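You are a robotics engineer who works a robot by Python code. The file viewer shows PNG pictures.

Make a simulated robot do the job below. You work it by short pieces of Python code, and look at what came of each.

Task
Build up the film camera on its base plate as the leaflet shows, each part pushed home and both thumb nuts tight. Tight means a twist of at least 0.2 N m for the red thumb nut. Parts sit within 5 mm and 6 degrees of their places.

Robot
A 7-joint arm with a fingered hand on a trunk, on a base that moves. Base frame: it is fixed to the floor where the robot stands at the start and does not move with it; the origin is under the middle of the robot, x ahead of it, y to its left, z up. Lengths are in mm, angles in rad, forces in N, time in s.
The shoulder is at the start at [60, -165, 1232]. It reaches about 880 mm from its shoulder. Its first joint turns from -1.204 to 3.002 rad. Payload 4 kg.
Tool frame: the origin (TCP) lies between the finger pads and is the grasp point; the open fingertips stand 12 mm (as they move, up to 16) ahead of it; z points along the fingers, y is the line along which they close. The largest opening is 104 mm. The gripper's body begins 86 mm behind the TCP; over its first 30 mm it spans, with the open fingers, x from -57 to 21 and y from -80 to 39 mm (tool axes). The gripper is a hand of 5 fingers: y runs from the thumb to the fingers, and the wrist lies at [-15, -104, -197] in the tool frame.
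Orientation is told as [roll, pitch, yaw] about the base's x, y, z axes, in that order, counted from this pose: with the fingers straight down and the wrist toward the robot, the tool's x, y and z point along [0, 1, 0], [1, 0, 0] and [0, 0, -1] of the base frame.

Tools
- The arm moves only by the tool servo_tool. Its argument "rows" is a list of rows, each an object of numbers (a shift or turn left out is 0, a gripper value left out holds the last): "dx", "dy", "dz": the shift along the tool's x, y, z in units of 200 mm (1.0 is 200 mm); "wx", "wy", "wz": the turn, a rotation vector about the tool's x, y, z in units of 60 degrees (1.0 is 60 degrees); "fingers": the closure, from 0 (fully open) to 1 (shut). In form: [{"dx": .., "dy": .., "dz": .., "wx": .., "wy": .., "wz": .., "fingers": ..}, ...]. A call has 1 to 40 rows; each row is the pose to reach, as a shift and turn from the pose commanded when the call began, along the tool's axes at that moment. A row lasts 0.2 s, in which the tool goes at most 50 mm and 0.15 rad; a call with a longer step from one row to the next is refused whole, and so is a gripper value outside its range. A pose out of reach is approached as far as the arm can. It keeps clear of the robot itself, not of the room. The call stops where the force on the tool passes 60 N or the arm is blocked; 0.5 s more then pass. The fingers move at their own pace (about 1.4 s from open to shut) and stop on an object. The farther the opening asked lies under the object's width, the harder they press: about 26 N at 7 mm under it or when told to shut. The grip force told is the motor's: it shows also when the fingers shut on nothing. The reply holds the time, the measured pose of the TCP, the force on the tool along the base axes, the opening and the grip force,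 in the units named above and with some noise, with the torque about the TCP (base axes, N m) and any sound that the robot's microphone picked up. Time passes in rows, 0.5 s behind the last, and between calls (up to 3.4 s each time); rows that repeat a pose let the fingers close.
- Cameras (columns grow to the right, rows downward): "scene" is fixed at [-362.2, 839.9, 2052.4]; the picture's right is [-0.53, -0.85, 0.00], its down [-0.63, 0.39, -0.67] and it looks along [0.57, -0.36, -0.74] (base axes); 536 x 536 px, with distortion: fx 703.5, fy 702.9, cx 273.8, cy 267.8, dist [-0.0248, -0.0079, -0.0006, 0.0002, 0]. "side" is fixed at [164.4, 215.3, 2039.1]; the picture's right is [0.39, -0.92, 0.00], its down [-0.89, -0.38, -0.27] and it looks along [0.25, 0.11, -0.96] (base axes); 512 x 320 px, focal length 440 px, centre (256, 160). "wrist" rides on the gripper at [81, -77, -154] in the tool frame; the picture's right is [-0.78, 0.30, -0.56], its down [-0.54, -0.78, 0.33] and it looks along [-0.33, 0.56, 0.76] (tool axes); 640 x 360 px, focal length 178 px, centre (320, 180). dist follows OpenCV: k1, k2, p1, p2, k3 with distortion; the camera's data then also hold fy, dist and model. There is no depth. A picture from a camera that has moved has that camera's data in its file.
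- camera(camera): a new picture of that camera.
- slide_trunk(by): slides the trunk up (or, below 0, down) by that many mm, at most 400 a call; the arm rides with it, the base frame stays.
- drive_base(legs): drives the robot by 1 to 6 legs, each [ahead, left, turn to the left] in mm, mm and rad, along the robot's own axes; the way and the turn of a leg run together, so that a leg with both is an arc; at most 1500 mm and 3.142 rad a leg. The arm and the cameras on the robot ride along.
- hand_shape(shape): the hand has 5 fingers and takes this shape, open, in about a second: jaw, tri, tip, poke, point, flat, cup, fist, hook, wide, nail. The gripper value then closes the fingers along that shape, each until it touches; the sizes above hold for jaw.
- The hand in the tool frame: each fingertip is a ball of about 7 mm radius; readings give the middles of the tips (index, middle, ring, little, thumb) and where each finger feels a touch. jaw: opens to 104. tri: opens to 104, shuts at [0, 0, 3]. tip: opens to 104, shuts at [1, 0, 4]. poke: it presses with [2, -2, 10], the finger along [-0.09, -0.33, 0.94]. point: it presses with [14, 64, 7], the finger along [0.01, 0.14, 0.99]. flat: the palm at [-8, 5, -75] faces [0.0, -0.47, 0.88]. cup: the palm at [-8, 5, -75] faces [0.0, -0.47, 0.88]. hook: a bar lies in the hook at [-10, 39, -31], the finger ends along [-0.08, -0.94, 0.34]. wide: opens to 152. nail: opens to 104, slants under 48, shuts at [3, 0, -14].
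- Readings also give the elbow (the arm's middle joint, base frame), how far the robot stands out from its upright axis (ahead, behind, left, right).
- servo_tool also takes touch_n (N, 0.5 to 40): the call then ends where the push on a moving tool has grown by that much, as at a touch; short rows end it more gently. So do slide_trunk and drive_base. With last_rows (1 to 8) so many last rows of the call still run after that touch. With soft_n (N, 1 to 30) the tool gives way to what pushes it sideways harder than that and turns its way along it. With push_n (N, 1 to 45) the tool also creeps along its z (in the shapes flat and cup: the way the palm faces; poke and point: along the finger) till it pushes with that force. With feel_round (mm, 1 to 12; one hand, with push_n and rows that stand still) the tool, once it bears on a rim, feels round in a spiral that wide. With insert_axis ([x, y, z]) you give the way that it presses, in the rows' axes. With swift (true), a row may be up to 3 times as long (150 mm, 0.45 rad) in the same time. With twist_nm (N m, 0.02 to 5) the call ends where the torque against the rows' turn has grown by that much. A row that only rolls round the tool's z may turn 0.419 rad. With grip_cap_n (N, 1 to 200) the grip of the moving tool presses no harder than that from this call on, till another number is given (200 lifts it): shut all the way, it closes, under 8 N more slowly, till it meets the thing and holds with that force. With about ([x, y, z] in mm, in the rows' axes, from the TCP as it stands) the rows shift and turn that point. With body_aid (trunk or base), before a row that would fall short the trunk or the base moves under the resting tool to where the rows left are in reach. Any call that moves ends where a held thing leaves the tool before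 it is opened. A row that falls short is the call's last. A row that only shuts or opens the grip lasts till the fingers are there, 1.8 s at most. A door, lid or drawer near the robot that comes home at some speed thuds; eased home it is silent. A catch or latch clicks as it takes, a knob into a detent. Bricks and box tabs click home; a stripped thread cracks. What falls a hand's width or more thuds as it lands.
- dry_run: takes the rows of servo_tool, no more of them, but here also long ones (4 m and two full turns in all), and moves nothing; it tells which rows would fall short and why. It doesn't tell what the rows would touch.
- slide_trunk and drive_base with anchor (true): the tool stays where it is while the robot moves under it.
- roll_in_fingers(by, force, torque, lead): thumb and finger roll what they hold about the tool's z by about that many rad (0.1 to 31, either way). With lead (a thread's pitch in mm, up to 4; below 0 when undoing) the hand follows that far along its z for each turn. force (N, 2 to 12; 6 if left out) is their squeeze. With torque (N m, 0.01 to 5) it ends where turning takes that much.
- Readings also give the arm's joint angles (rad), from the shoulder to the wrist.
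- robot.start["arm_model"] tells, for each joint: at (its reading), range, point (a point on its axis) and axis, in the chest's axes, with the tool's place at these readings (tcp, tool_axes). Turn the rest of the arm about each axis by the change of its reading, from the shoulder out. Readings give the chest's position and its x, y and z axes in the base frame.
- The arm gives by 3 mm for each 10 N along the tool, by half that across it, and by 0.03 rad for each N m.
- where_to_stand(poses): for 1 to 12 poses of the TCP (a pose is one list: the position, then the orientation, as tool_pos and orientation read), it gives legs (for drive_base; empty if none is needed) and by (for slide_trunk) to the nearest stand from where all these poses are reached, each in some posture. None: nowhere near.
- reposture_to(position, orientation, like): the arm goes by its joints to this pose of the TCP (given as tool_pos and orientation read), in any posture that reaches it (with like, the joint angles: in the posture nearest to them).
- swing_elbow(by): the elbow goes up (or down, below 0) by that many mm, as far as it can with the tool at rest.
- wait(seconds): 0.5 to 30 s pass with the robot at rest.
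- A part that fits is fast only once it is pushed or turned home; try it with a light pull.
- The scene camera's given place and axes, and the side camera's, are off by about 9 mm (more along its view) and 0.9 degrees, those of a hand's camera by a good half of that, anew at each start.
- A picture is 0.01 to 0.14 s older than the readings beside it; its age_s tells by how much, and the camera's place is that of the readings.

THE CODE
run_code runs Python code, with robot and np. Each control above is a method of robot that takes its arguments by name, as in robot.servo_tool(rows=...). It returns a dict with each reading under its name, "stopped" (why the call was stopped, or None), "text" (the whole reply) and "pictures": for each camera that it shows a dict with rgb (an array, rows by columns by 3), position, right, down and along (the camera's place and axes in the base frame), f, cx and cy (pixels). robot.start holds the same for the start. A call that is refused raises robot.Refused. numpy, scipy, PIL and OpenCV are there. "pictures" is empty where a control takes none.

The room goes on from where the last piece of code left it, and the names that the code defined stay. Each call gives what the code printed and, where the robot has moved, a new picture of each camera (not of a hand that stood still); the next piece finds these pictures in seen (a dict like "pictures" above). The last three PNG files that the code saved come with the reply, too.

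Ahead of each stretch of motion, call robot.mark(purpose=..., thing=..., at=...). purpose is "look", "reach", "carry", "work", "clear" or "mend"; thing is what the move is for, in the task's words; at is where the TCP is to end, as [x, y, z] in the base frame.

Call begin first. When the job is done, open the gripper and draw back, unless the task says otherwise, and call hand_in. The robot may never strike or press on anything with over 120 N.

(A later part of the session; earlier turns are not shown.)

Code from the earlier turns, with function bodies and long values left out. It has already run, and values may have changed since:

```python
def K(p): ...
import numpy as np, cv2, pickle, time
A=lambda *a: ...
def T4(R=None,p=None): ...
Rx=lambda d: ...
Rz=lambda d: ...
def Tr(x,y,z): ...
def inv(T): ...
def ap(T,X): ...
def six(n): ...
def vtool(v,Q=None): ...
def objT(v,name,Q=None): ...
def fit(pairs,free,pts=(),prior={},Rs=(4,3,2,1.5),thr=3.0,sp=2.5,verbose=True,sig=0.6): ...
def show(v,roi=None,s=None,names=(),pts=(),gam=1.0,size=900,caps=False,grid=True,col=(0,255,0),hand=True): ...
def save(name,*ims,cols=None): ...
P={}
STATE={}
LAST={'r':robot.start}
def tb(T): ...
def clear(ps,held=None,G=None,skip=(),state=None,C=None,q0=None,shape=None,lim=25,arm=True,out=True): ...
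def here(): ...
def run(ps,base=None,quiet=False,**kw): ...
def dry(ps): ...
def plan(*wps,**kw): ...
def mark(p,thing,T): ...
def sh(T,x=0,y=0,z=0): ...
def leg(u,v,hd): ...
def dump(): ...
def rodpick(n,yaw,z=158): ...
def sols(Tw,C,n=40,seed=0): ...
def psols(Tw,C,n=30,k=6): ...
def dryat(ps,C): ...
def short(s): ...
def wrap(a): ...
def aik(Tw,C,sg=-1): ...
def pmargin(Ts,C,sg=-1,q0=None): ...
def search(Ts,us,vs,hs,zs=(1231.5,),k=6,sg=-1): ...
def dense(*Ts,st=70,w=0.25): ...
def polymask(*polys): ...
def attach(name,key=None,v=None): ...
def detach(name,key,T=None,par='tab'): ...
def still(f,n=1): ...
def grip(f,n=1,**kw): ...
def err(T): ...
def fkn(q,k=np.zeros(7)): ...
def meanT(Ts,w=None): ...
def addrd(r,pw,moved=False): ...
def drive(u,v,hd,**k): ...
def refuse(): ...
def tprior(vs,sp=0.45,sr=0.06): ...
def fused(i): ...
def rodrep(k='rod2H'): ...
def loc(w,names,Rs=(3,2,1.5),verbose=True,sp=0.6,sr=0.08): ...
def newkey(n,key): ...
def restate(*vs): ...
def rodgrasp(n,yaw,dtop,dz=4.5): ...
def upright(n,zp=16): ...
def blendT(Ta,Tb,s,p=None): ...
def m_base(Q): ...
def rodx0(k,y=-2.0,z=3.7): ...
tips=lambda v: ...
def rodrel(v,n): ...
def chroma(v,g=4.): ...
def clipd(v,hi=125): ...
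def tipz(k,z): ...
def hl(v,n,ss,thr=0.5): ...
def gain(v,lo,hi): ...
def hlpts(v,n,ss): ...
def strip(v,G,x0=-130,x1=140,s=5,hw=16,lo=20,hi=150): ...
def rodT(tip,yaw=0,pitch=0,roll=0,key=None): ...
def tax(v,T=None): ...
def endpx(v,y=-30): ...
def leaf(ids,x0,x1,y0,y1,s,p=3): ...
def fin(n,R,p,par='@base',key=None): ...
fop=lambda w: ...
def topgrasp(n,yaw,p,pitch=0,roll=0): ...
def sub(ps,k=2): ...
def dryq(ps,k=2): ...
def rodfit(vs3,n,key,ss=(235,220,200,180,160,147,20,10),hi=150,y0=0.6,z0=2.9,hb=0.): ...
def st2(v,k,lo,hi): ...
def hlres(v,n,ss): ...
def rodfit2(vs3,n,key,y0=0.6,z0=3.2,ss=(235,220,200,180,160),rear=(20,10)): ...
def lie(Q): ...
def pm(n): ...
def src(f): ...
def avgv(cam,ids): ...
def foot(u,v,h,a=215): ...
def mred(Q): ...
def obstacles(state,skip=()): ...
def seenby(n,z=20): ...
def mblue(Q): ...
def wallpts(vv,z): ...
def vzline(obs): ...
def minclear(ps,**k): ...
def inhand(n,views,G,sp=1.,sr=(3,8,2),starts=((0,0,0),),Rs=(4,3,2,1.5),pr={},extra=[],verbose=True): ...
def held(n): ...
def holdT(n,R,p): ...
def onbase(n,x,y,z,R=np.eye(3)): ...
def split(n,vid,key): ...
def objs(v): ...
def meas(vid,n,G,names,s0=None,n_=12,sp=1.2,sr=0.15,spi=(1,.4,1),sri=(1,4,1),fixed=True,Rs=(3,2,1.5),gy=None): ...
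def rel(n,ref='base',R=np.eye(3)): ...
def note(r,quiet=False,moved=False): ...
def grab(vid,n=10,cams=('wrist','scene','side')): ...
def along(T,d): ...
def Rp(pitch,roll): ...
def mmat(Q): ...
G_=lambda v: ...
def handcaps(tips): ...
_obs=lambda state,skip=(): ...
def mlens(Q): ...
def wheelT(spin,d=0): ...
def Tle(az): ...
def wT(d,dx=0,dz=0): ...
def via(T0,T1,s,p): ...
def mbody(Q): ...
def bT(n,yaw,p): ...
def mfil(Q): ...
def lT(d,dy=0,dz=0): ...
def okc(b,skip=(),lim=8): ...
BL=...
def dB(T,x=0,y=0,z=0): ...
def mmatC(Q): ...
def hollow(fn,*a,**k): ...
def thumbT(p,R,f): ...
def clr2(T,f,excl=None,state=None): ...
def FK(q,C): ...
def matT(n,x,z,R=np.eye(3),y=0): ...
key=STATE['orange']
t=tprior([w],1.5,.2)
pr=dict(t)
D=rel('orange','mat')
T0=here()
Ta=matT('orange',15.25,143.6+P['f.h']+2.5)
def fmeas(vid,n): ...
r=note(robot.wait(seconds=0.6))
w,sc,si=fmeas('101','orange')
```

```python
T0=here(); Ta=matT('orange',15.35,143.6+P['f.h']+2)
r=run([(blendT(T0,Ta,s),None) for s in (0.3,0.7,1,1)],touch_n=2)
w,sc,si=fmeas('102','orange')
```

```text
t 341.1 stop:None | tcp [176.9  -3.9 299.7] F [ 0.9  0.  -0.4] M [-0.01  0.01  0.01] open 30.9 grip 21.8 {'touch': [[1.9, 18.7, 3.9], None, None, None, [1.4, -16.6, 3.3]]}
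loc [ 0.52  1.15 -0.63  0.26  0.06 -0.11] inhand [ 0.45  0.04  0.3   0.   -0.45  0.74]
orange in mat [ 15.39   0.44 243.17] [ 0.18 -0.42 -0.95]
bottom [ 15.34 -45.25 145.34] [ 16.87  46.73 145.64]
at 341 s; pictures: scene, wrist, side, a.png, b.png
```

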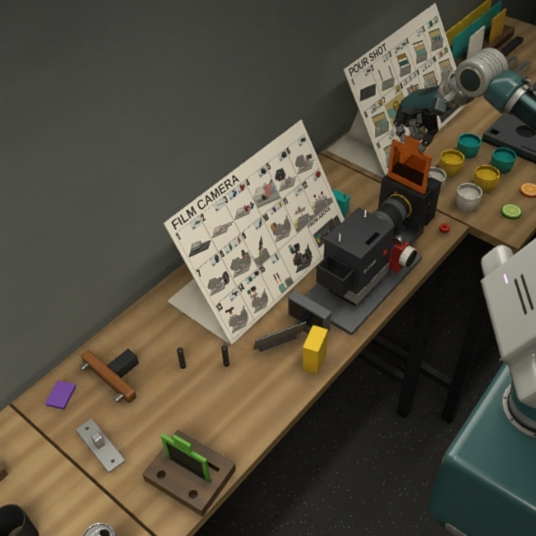

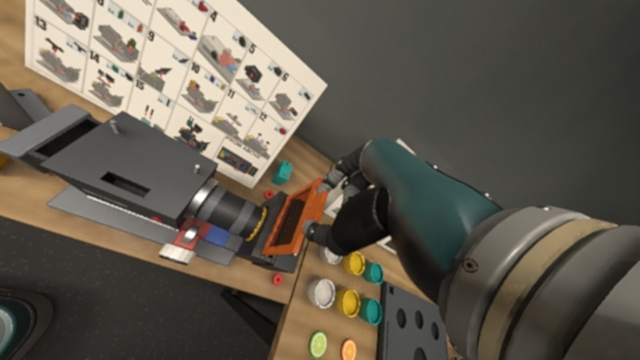

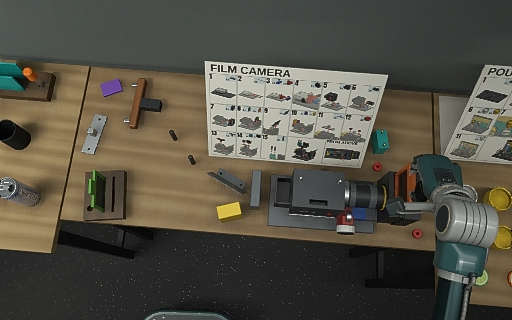

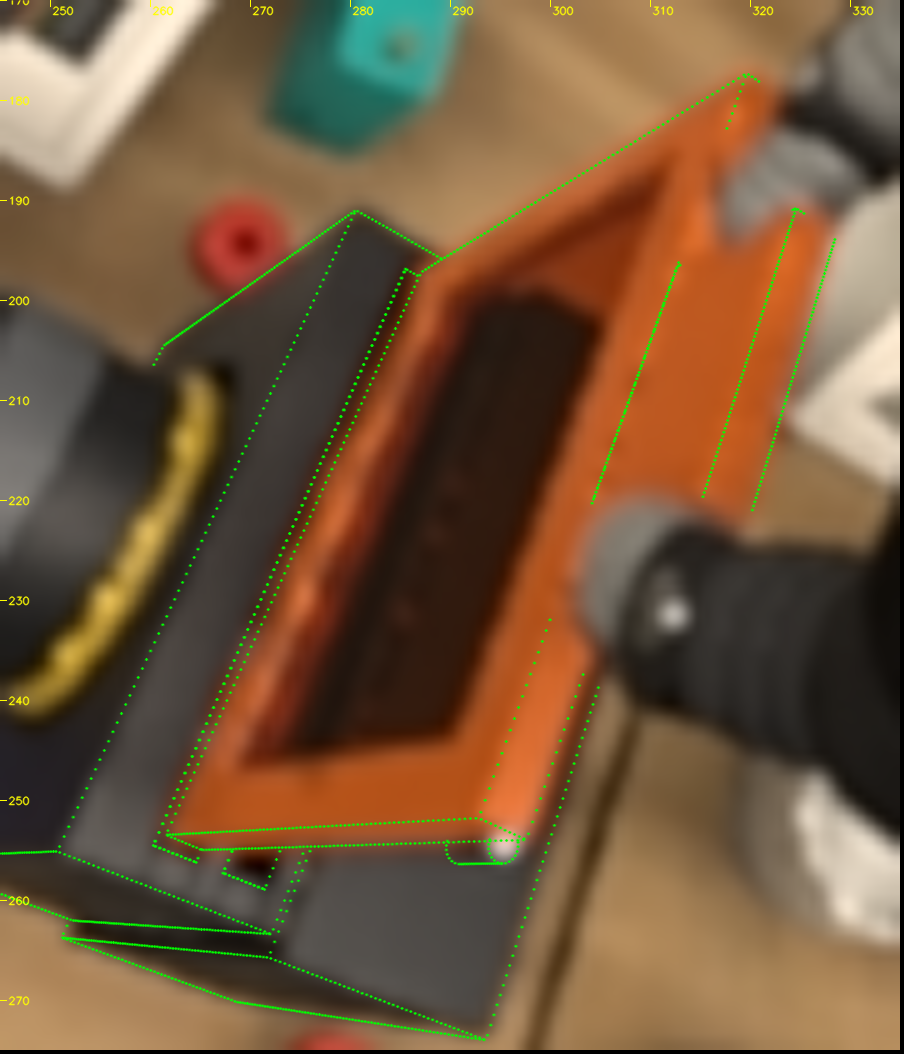

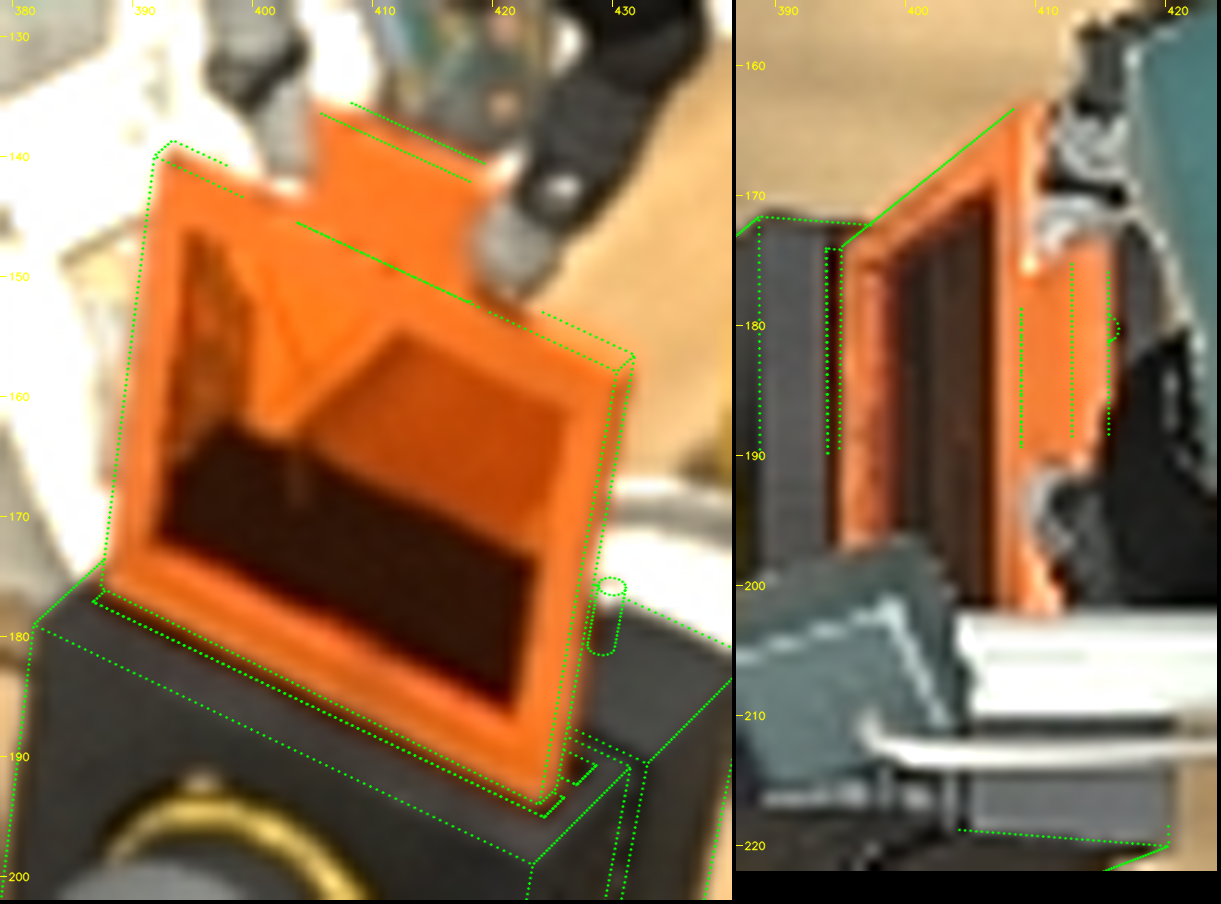

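```python
h=143.6+P['f.h']
ps=[(matT('orange',15.3,h+z),None) for z in (1.5,0.5,-0.7,-2,-4,-7,-11)]
r=run(ps,touch_n=2); err(ps[-1][0])
w,sc,si=fmeas('103','orange')
```

```text
t 342.8 stop:stopped in row 6: the force on the tool changed by as much as was asked; the commanded pose now lies on the row's line, as far along as the tool got | tcp [176.2  -3.3 298.9] F [-0.2  1.1  0. ] M [-0.01  0.   -0.02] open 30.9 grip 22.2 {'touch': [[2.7, 19.0, 3.7], None, None, None, [1.9, -16.7, 3.2]], 'stopped in row 6': "the force on the tool changed by as much as was asked; the commanded pose now lies on the row's line, as far along as the tool got"}
err tool axes [  0.18   0.67 -11.82] [ 0.19  0.1  -0.06]
loc [ 0.2   1.24 -0.49  0.33 -0.03 -0.09] inhand [0.35 0.18 0.02 0.06 1.37 1.99]
orange in mat [ 14.69   0.86 241.98] [-0.29  1.39 -1.95]
bottom [ 10.76 -45.56 144.57] [ 13.88  46.38 144.07]
at 343 s; pictures: scene, wrist, side, a.png, b.png
```

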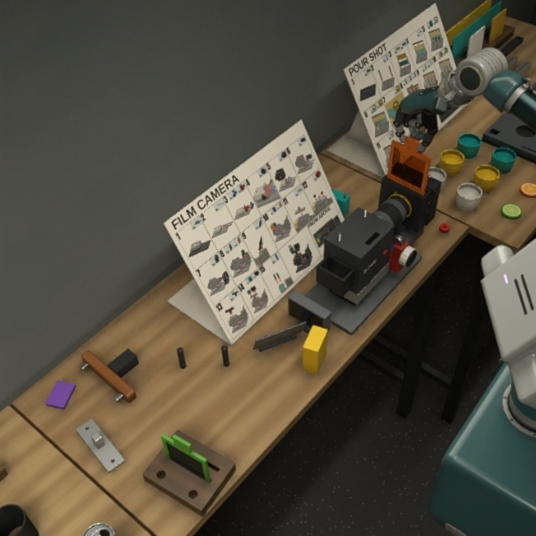

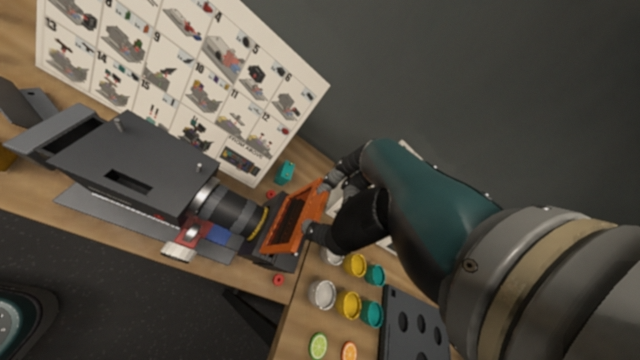

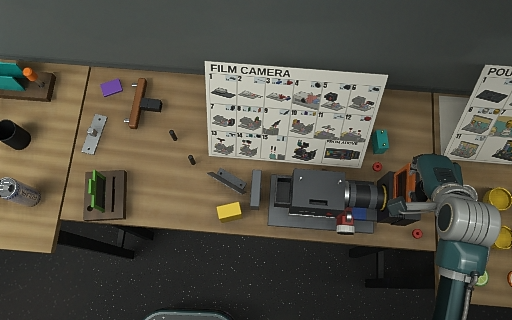

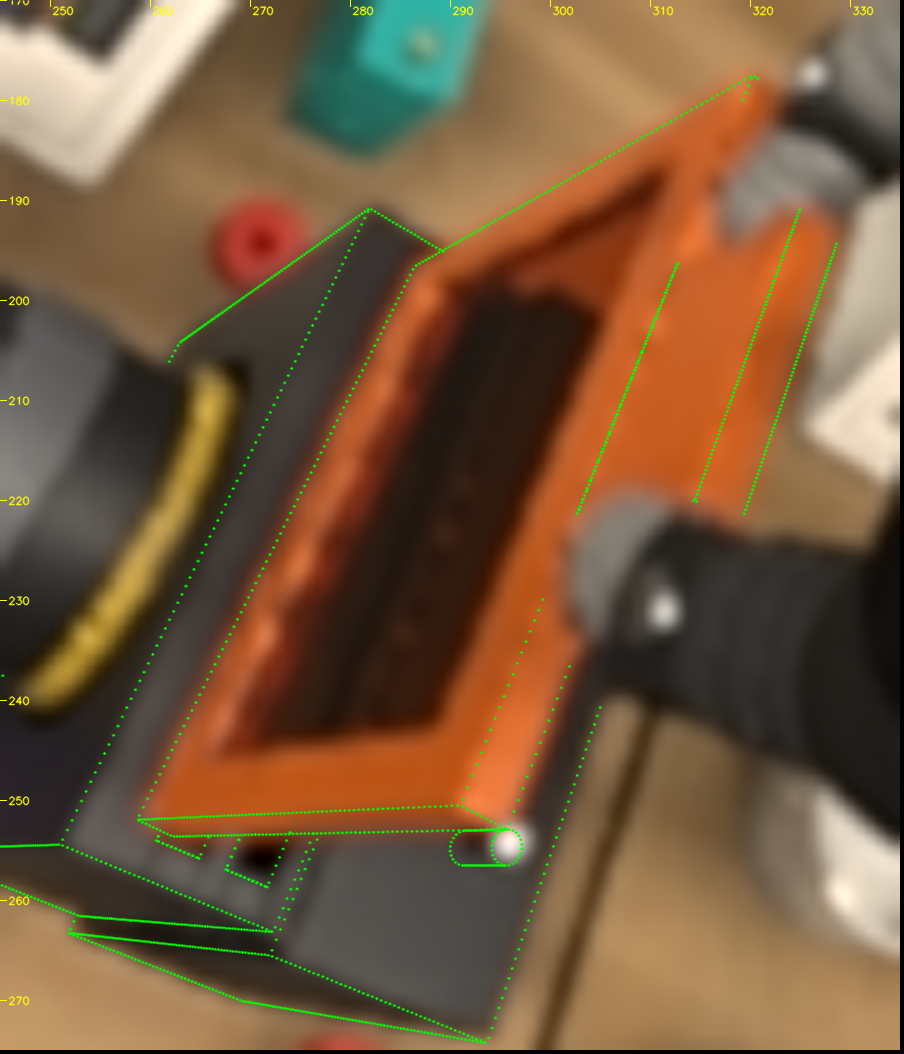

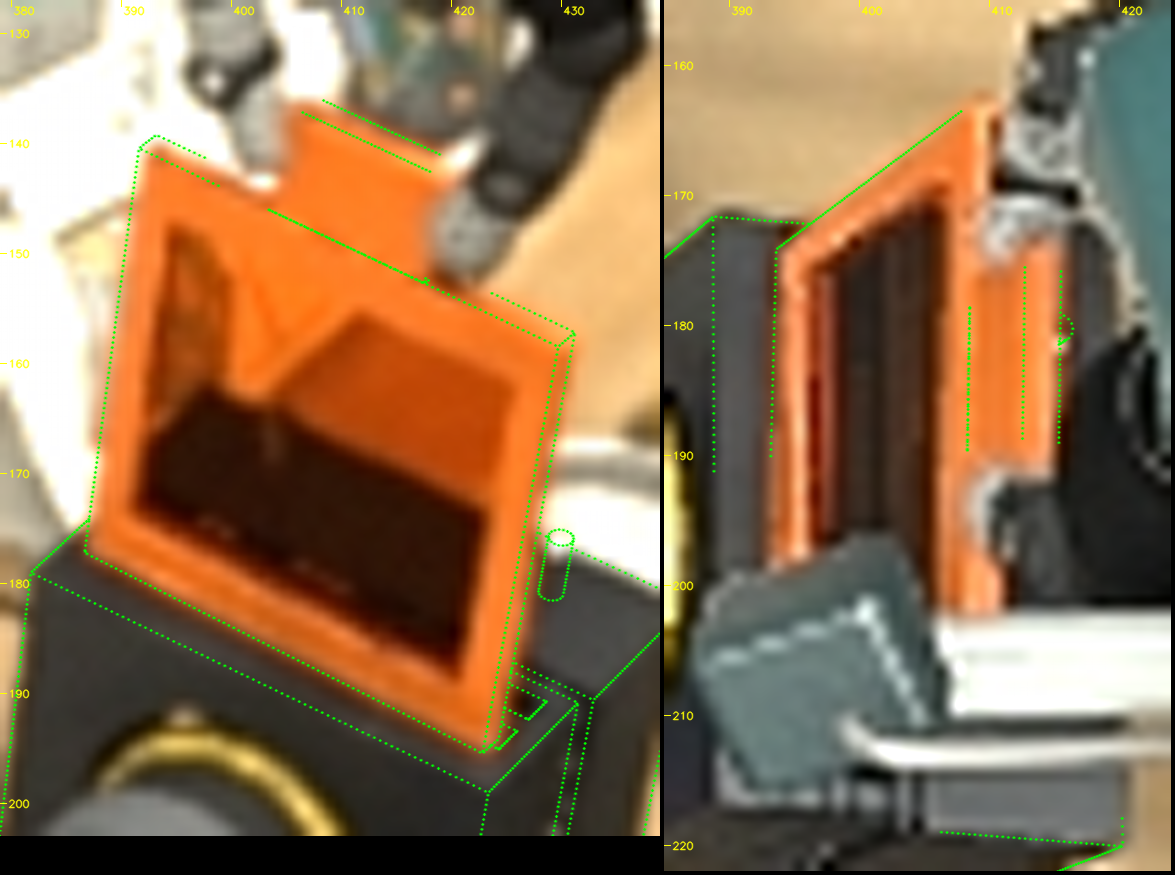

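```python
def corT(n,x,y,z,th,yaw=0):
    "far lower corner of the filter at (x,y,z) in the matte box, tilted by th"
    return objT(STATE,'mat')@T4(Rz(yaw)@Rx(-th),(x,y,z))@Tr(0,-P['f.w']/2,P['f.h'])@inv(held(n))
print(np.round(Rx(5),2))
T0=here(); Ta=corT('orange',15.25,44.3,144.8,5)
ps=[(dB(blendT(T0,Ta,s),0,0,z),None) for s,z in ((0.1,0.8),(0.4,0.8),(0.75,0.5),(0.95,0),(1,0))]
mark('carry','orange filter',matT('orange',15.25,143.6))
r=run(ps,touch_n=3)
w,sc,si=fmeas('104','orange')
```

```text
[[ 1.    0.    0.  ]
 [ 0.    1.   -0.09]
 [ 0.    0.09  1.  ]]
t 344.2 stop:None | tcp [176.8   2.3 302.1] F [ 0.5  0.2 -0.1] M [ 0.01 -0.   -0.06] open 30.9 grip 22.1 {'touch': [[1.5, 19.6, 3.0], None, None, None, [0.5, -17.6, 3.1]]}
loc [ 0.2   0.93 -0.56  0.18  0.07 -0.14] inhand [-0.44 -0.08 -0.24  0.08 -1.39 -2.21]
orange in mat [ 16.21   4.58 245.6 ] [-5.16 -1.28  2.43]
bottom [ 20.48 -49.92 152.48] [ 16.68  41.63 144.18]
at 344 s; pictures: scene, wrist, side, a.png, b.png
```

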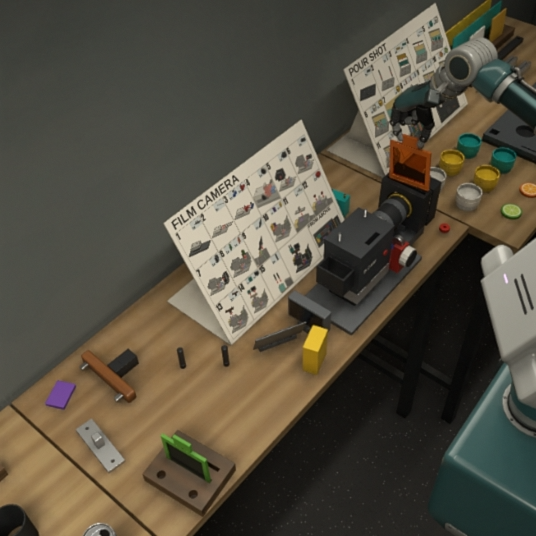

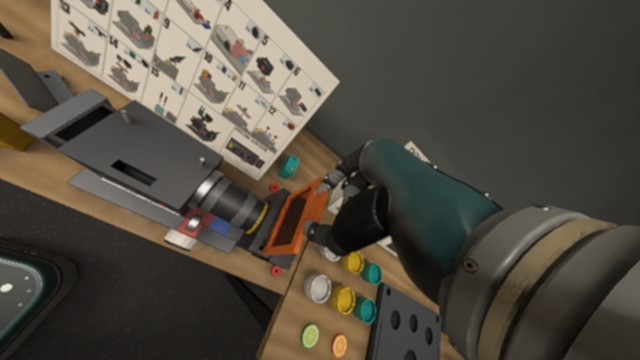

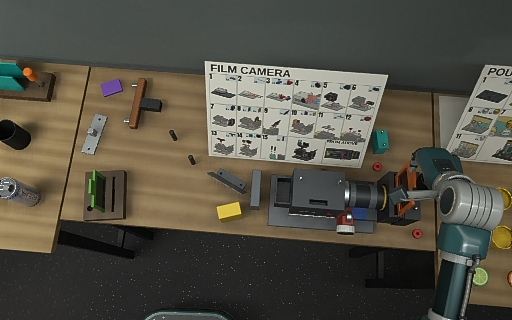

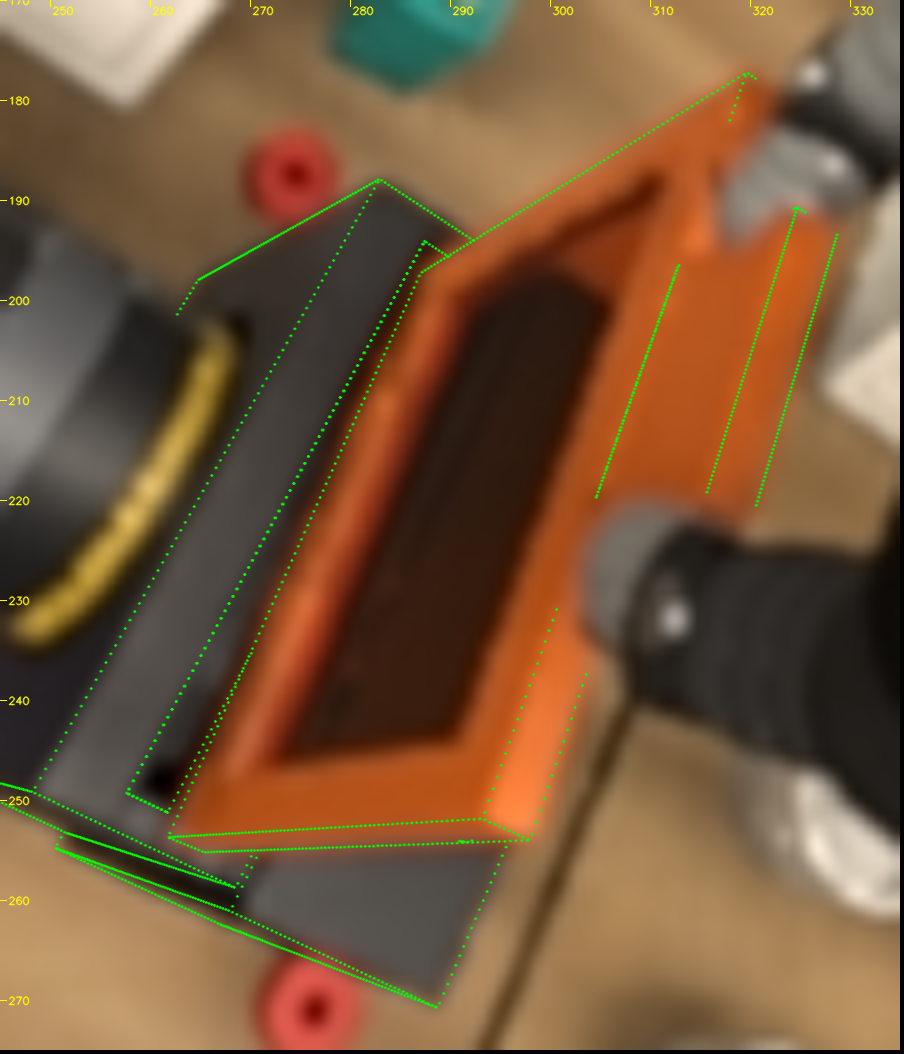

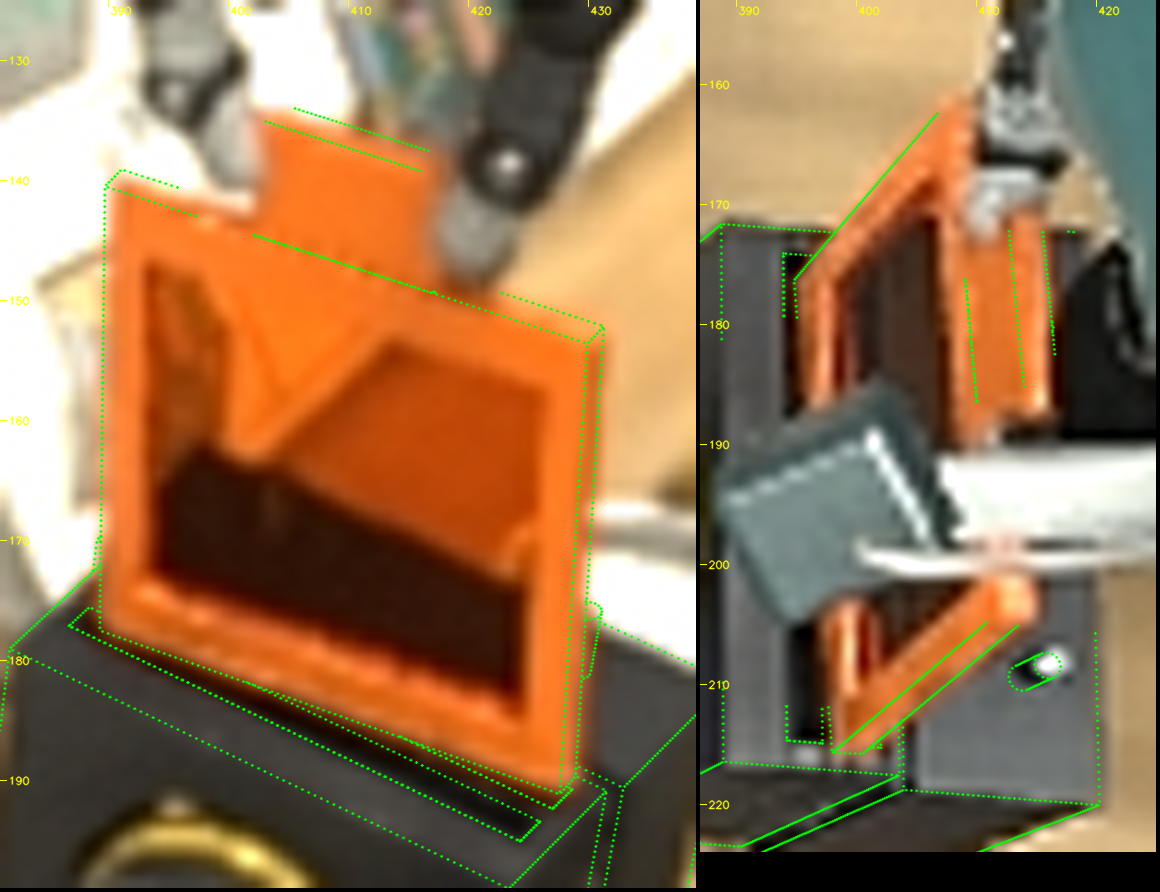

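```python
T0=here(); Ta=corT('orange',15.3,44.0,144.6,5,0.6)
ps=[(blendT(T0,Ta,0.6),None),(Ta,None),(Ta,None)]+[(corT('orange',15.3,44.0+dy,z,5,0.6),None) for z,dy in ((143.6,0),(142.4,0),(141,0.3),(139.5,0.6),(138,1))]
r=run(ps,touch_n=2); err(ps[-1][0])
w,sc,si=fmeas('105','orange')
```

```text
t 346.1 stop:None | tcp [177.5   5.5 296. ] F [ 0.3  0.1 -0.4] M [-0.01 -0.02  0.  ] open 30.9 grip 21.7 {'touch': [[2.1, 19.0, 4.4], None, None, None, [1.1, -16.4, 3.3]]}
err tool axes [-0.78  1.02 -0.09] [-0.19 -0.02  0.06]
loc [ 0.55  0.98 -0.23  0.23  0.08 -0.17] inhand [ 0.26 -0.02  0.23 -0.01  0.34  0.3 ]
orange in mat [ 15.79   8.19 238.83] [-4.83  0.29  0.25]
bottom [ 15.54 -45.86 145.36] [ 15.11  45.81 137.62]
at 346 s; pictures: scene, wrist, side, a.png, b.png
```

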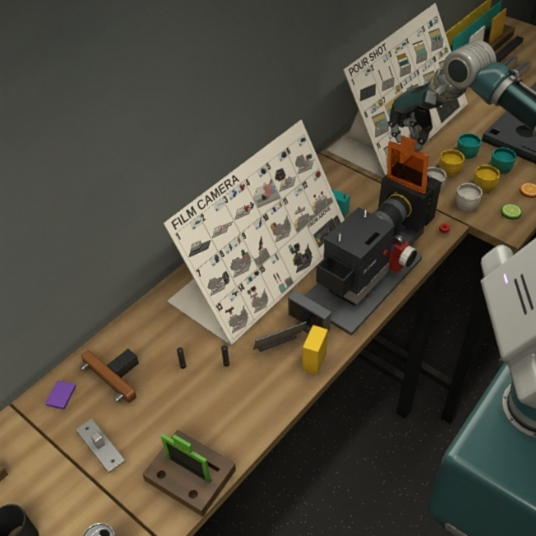

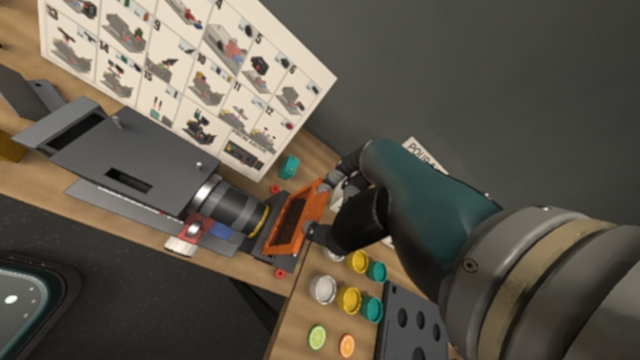

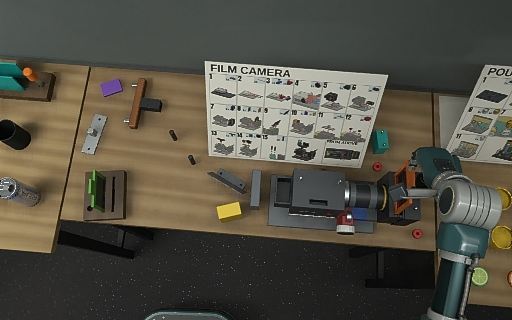

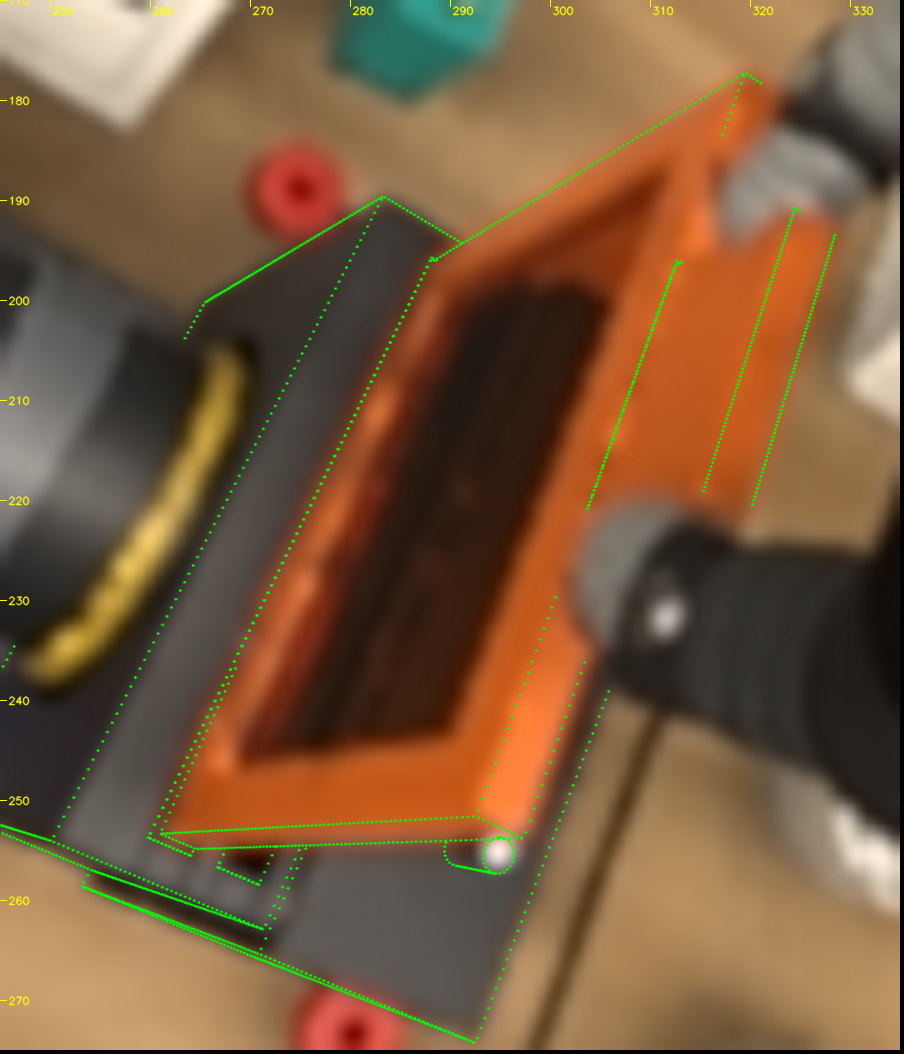

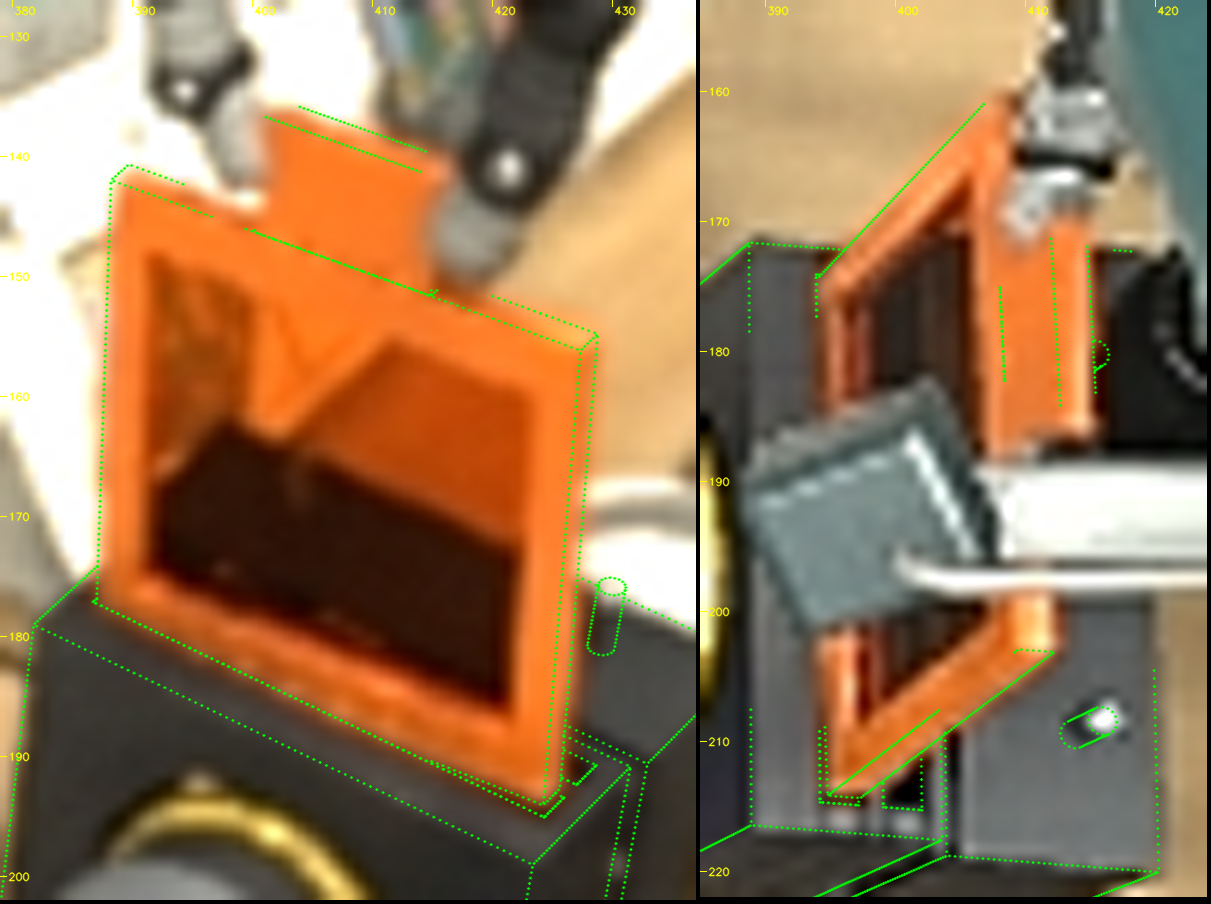

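```python
ps=[(corT('orange',15.25,y,z,th),None) for y,z,th in ((46.3,137.5,3.6),(46.4,137.2,2.2),(46.5,136.5,0.9),(46.55,135,0.1),(46.55,131,0),(46.55,126,0),(46.55,121,0))]
r=run(ps,touch_n=3); err(ps[-1][0])
if r['stopped'] is None:
    ps=[(matT('orange',15.25,z),None) for z in list(np.arange(213,150,-5))+[149,146.5,144.5,142.5,140.5,138.5,136.5]]
    r=run(ps,touch_n=6); rel('orange','mat')
w,sc,si=fmeas('106','orange')
```

```text
t 348.0 stop:None | tcp [175.3  -4.2 276.7] F [ 0.   0.  -0.1] M [0.03 0.01 0.  ] open 30.9 grip 22.0 {'touch': [[1.9, 18.8, 4.5], None, None, None, [0.5, -17.2, 3.1]]}
err tool axes [ 1.16 -0.17 -1.16] [0.24 0.25 0.01]
t 352.3 stop:stopped in row 18: the force on the tool changed by as much as was asked; the commanded pose now lies on the row's line, as far along as the tool got | tcp [176.5  -3.2 202.6] F [0.1 0.2 2.4] M [-0.01  0.01  0.04] open 31.0 grip 21.9 {'touch': [[1.8, 19.1, 4.4], None, None, None, [0.6, -16.6, 2.7]], 'stopped in row 18': "the force on the tool changed by as much as was asked; the commanded pose now lies on the row's line, as far along as the tool got"}
orange in mat [ 15.29   0.88 145.77] [ 0.13 -0.17  0.03]
loc [ 0.6   0.35 -0.31  0.04 -0.06 -0.12] inhand [ 0.52  0.04  0.5   0.08  2.21 -0.32]
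orange in mat [ 14.07   0.41 145.41] [0.25 1.91 0.33]
bottom [ 11.08 -45.16  47.56] [10.56 46.84 47.98]
at 352 s; pictures: scene, wrist, side, a.png, b.png
```

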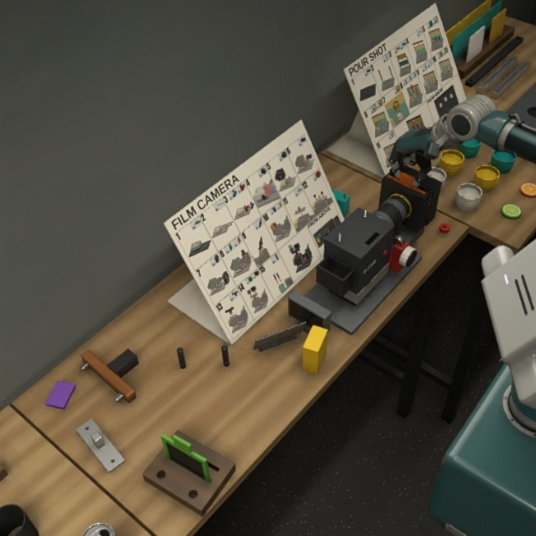

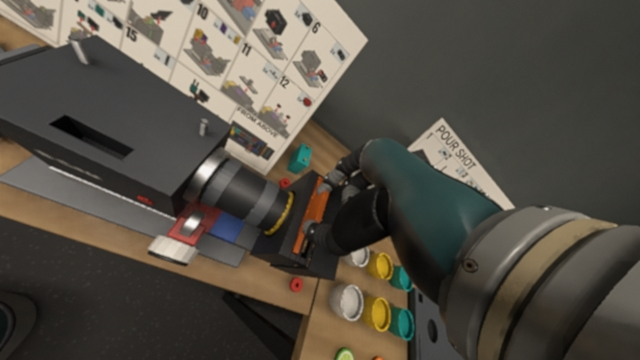

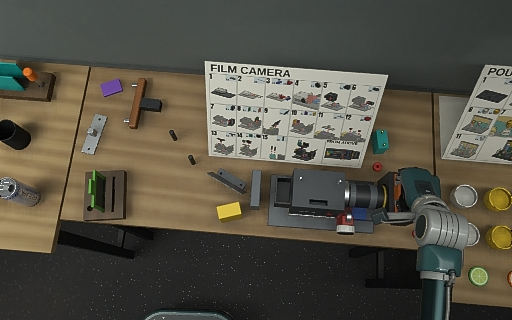

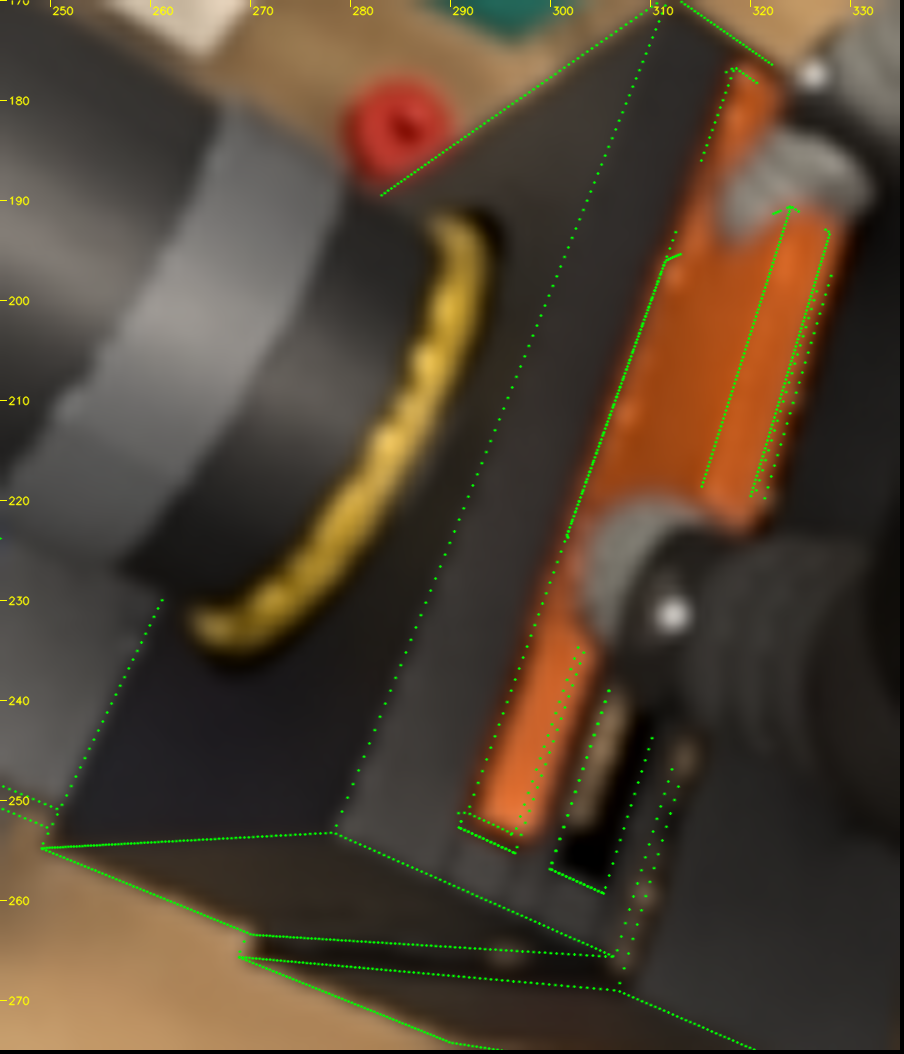

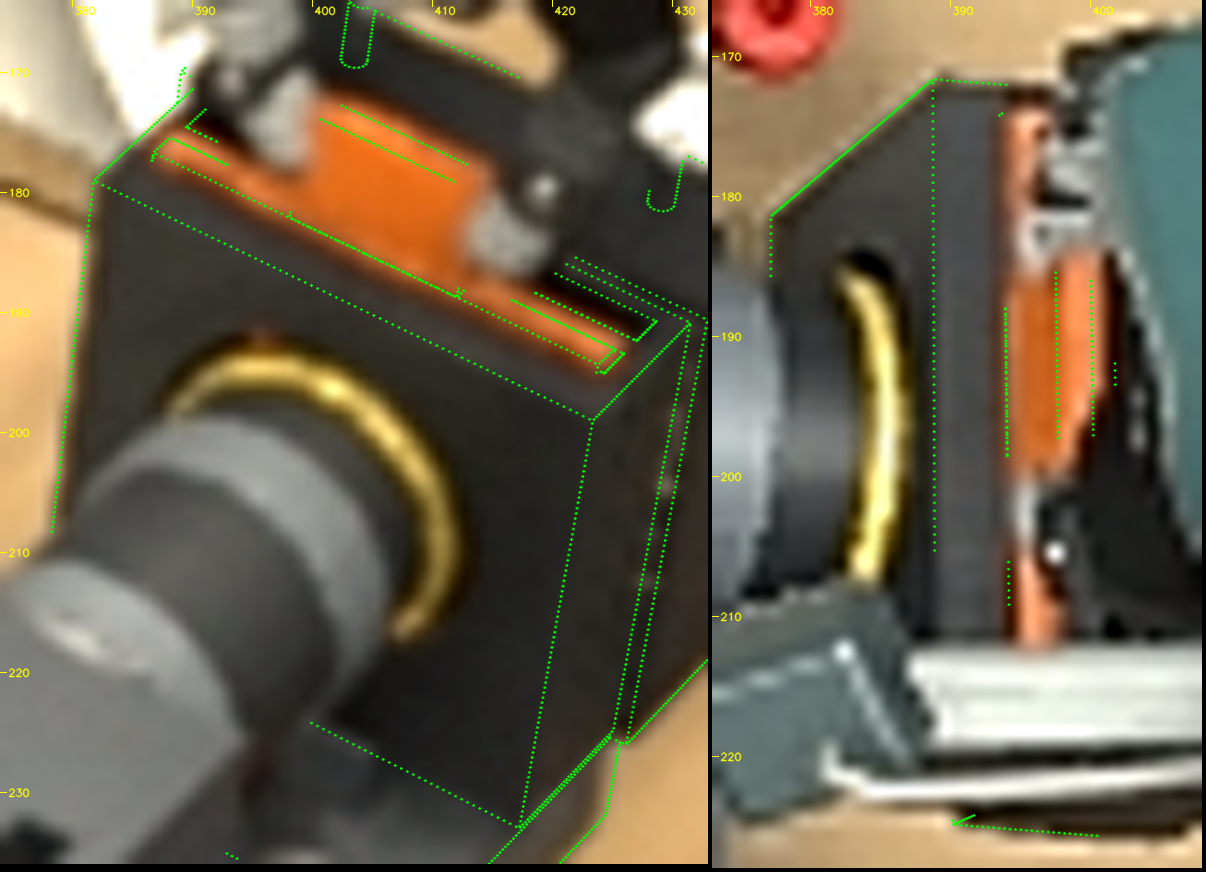

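```python
T0=here(); mark('work','orange filter',T0)
r=run([(dB(T0,0,0,-z),None) for z in (1.5,3,4.5,6)],touch_n=11); print(inv(T0)@here())
```

```text
t 353.5 stop:None | tcp [177.7  -3.  202.2] F [ 0.6 -0.3  9.4] M [-0.05 -0.02  0.05] open 31.4 grip 21.9 {'touch': [[2.2, 18.8, 3.5], None, None, None, [1.5, -16.9, 3.2]]}
[[ 1.   -0.    0.   -1.32]
 [ 0.    1.    0.    0.76]
 [-0.   -0.    1.    0.55]
 [ 0.    0.    0.    1.  ]]
at 354 s; pictures: scene, wrist, side
```

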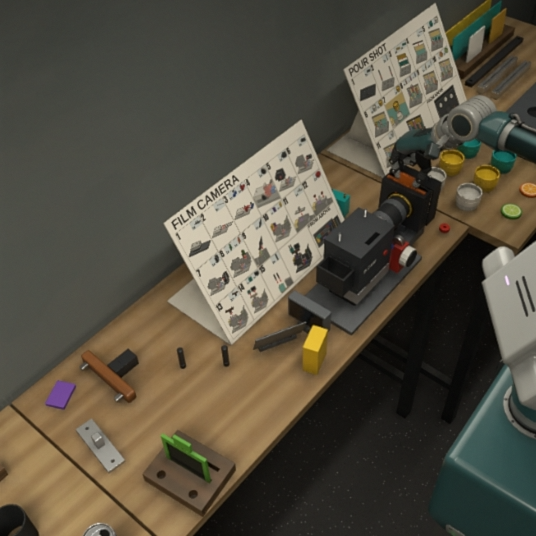

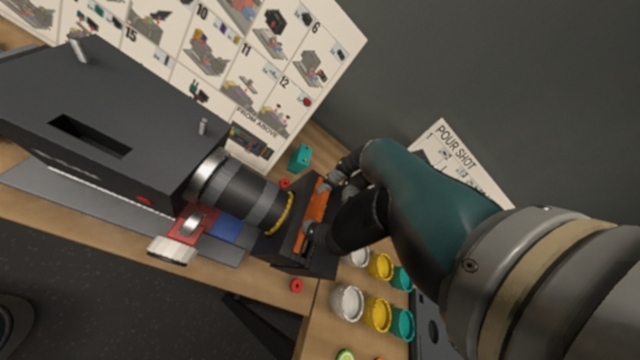

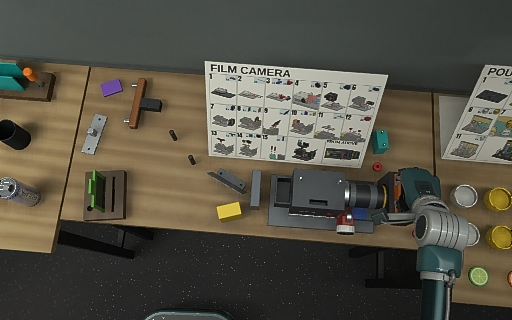

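```python
fin('orange',np.eye(3),(15.25,0,145.4),par='@mat')
print(np.round(tb(objT(STATE,'orange'))[:3,3],1))
T0=here(); Gg=topgrasp('green',0,(0.1,0,17)); Tg=dB(Gg,0,0,14)
mark('clear','orange filter',dB(T0,0,0,40))
r=run([(dB(T0,0,0,3),None),(dB(T0,0,0,5),fop(44)),(dB(T0,0,0,6),fop(52))])
T1=here()
ps=plan((dB(T1,0,0,32),fop(52),20),(via(T1,Tg,0.2,(60,-8,252)),fop(52)),(via(T1,Tg,0.6,(-250,-20,235)),fop(52)),(via(T1,Tg,1,(-520,-27,190)),fop(52)),(Tg,fop(52),20))
b=clear(ps[1:]); s_=dryq(ps); print(s_)
if s_=='OK' and okc(b,lim=4):
    mark('reach','green filter',Gg); r=run(ps)
    w,sc,si=grab('107',10); loc(w,['rack','green','top','pur'],sp=2,sr=.2)
    print(np.round(ap(inv(objT(STATE,'green'))@here(),np.array(r['fingertips'])),1))
    save('a.png',show(w,'green',size=900,names=['green','rack']))
```

```text
[175.2  -3.7 185.7]
t 354.6 stop:None | tcp [178.1  -5.  202.1] F [-0.8 -0.4  0.4] M [ 0.01 -0.03  0.02] open 42.8 grip 0.1 
clear(23): green 8(idx@22), orange 10(idx@0) | ik err 0.001, margins [1.06 0.49 0.74 0.36 1.26 0.64 1.33], qend [ 1.61  0.08 -1.83  1.68  0.91 -1.33  1.67]
OK
t 360.6 stop:None | tcp [-546.1  -28.2  137.4] F [-0.4  0.1  0.7] M [-0.   -0.01  0.  ] open 52.1 grip 0.1 
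loc [ 1.17  1.02 -0.68  0.04  0.12  0.05]
[[  0.   34.1  29.2]
 [  9.   -3.9  80.7]
 [ 25.2  -6.5  90.2]
 [ 36.2  -8.   94.5]
 [  0.  -34.6  30.5]]
at 361 s; pictures: scene, wrist, side, a.png
```

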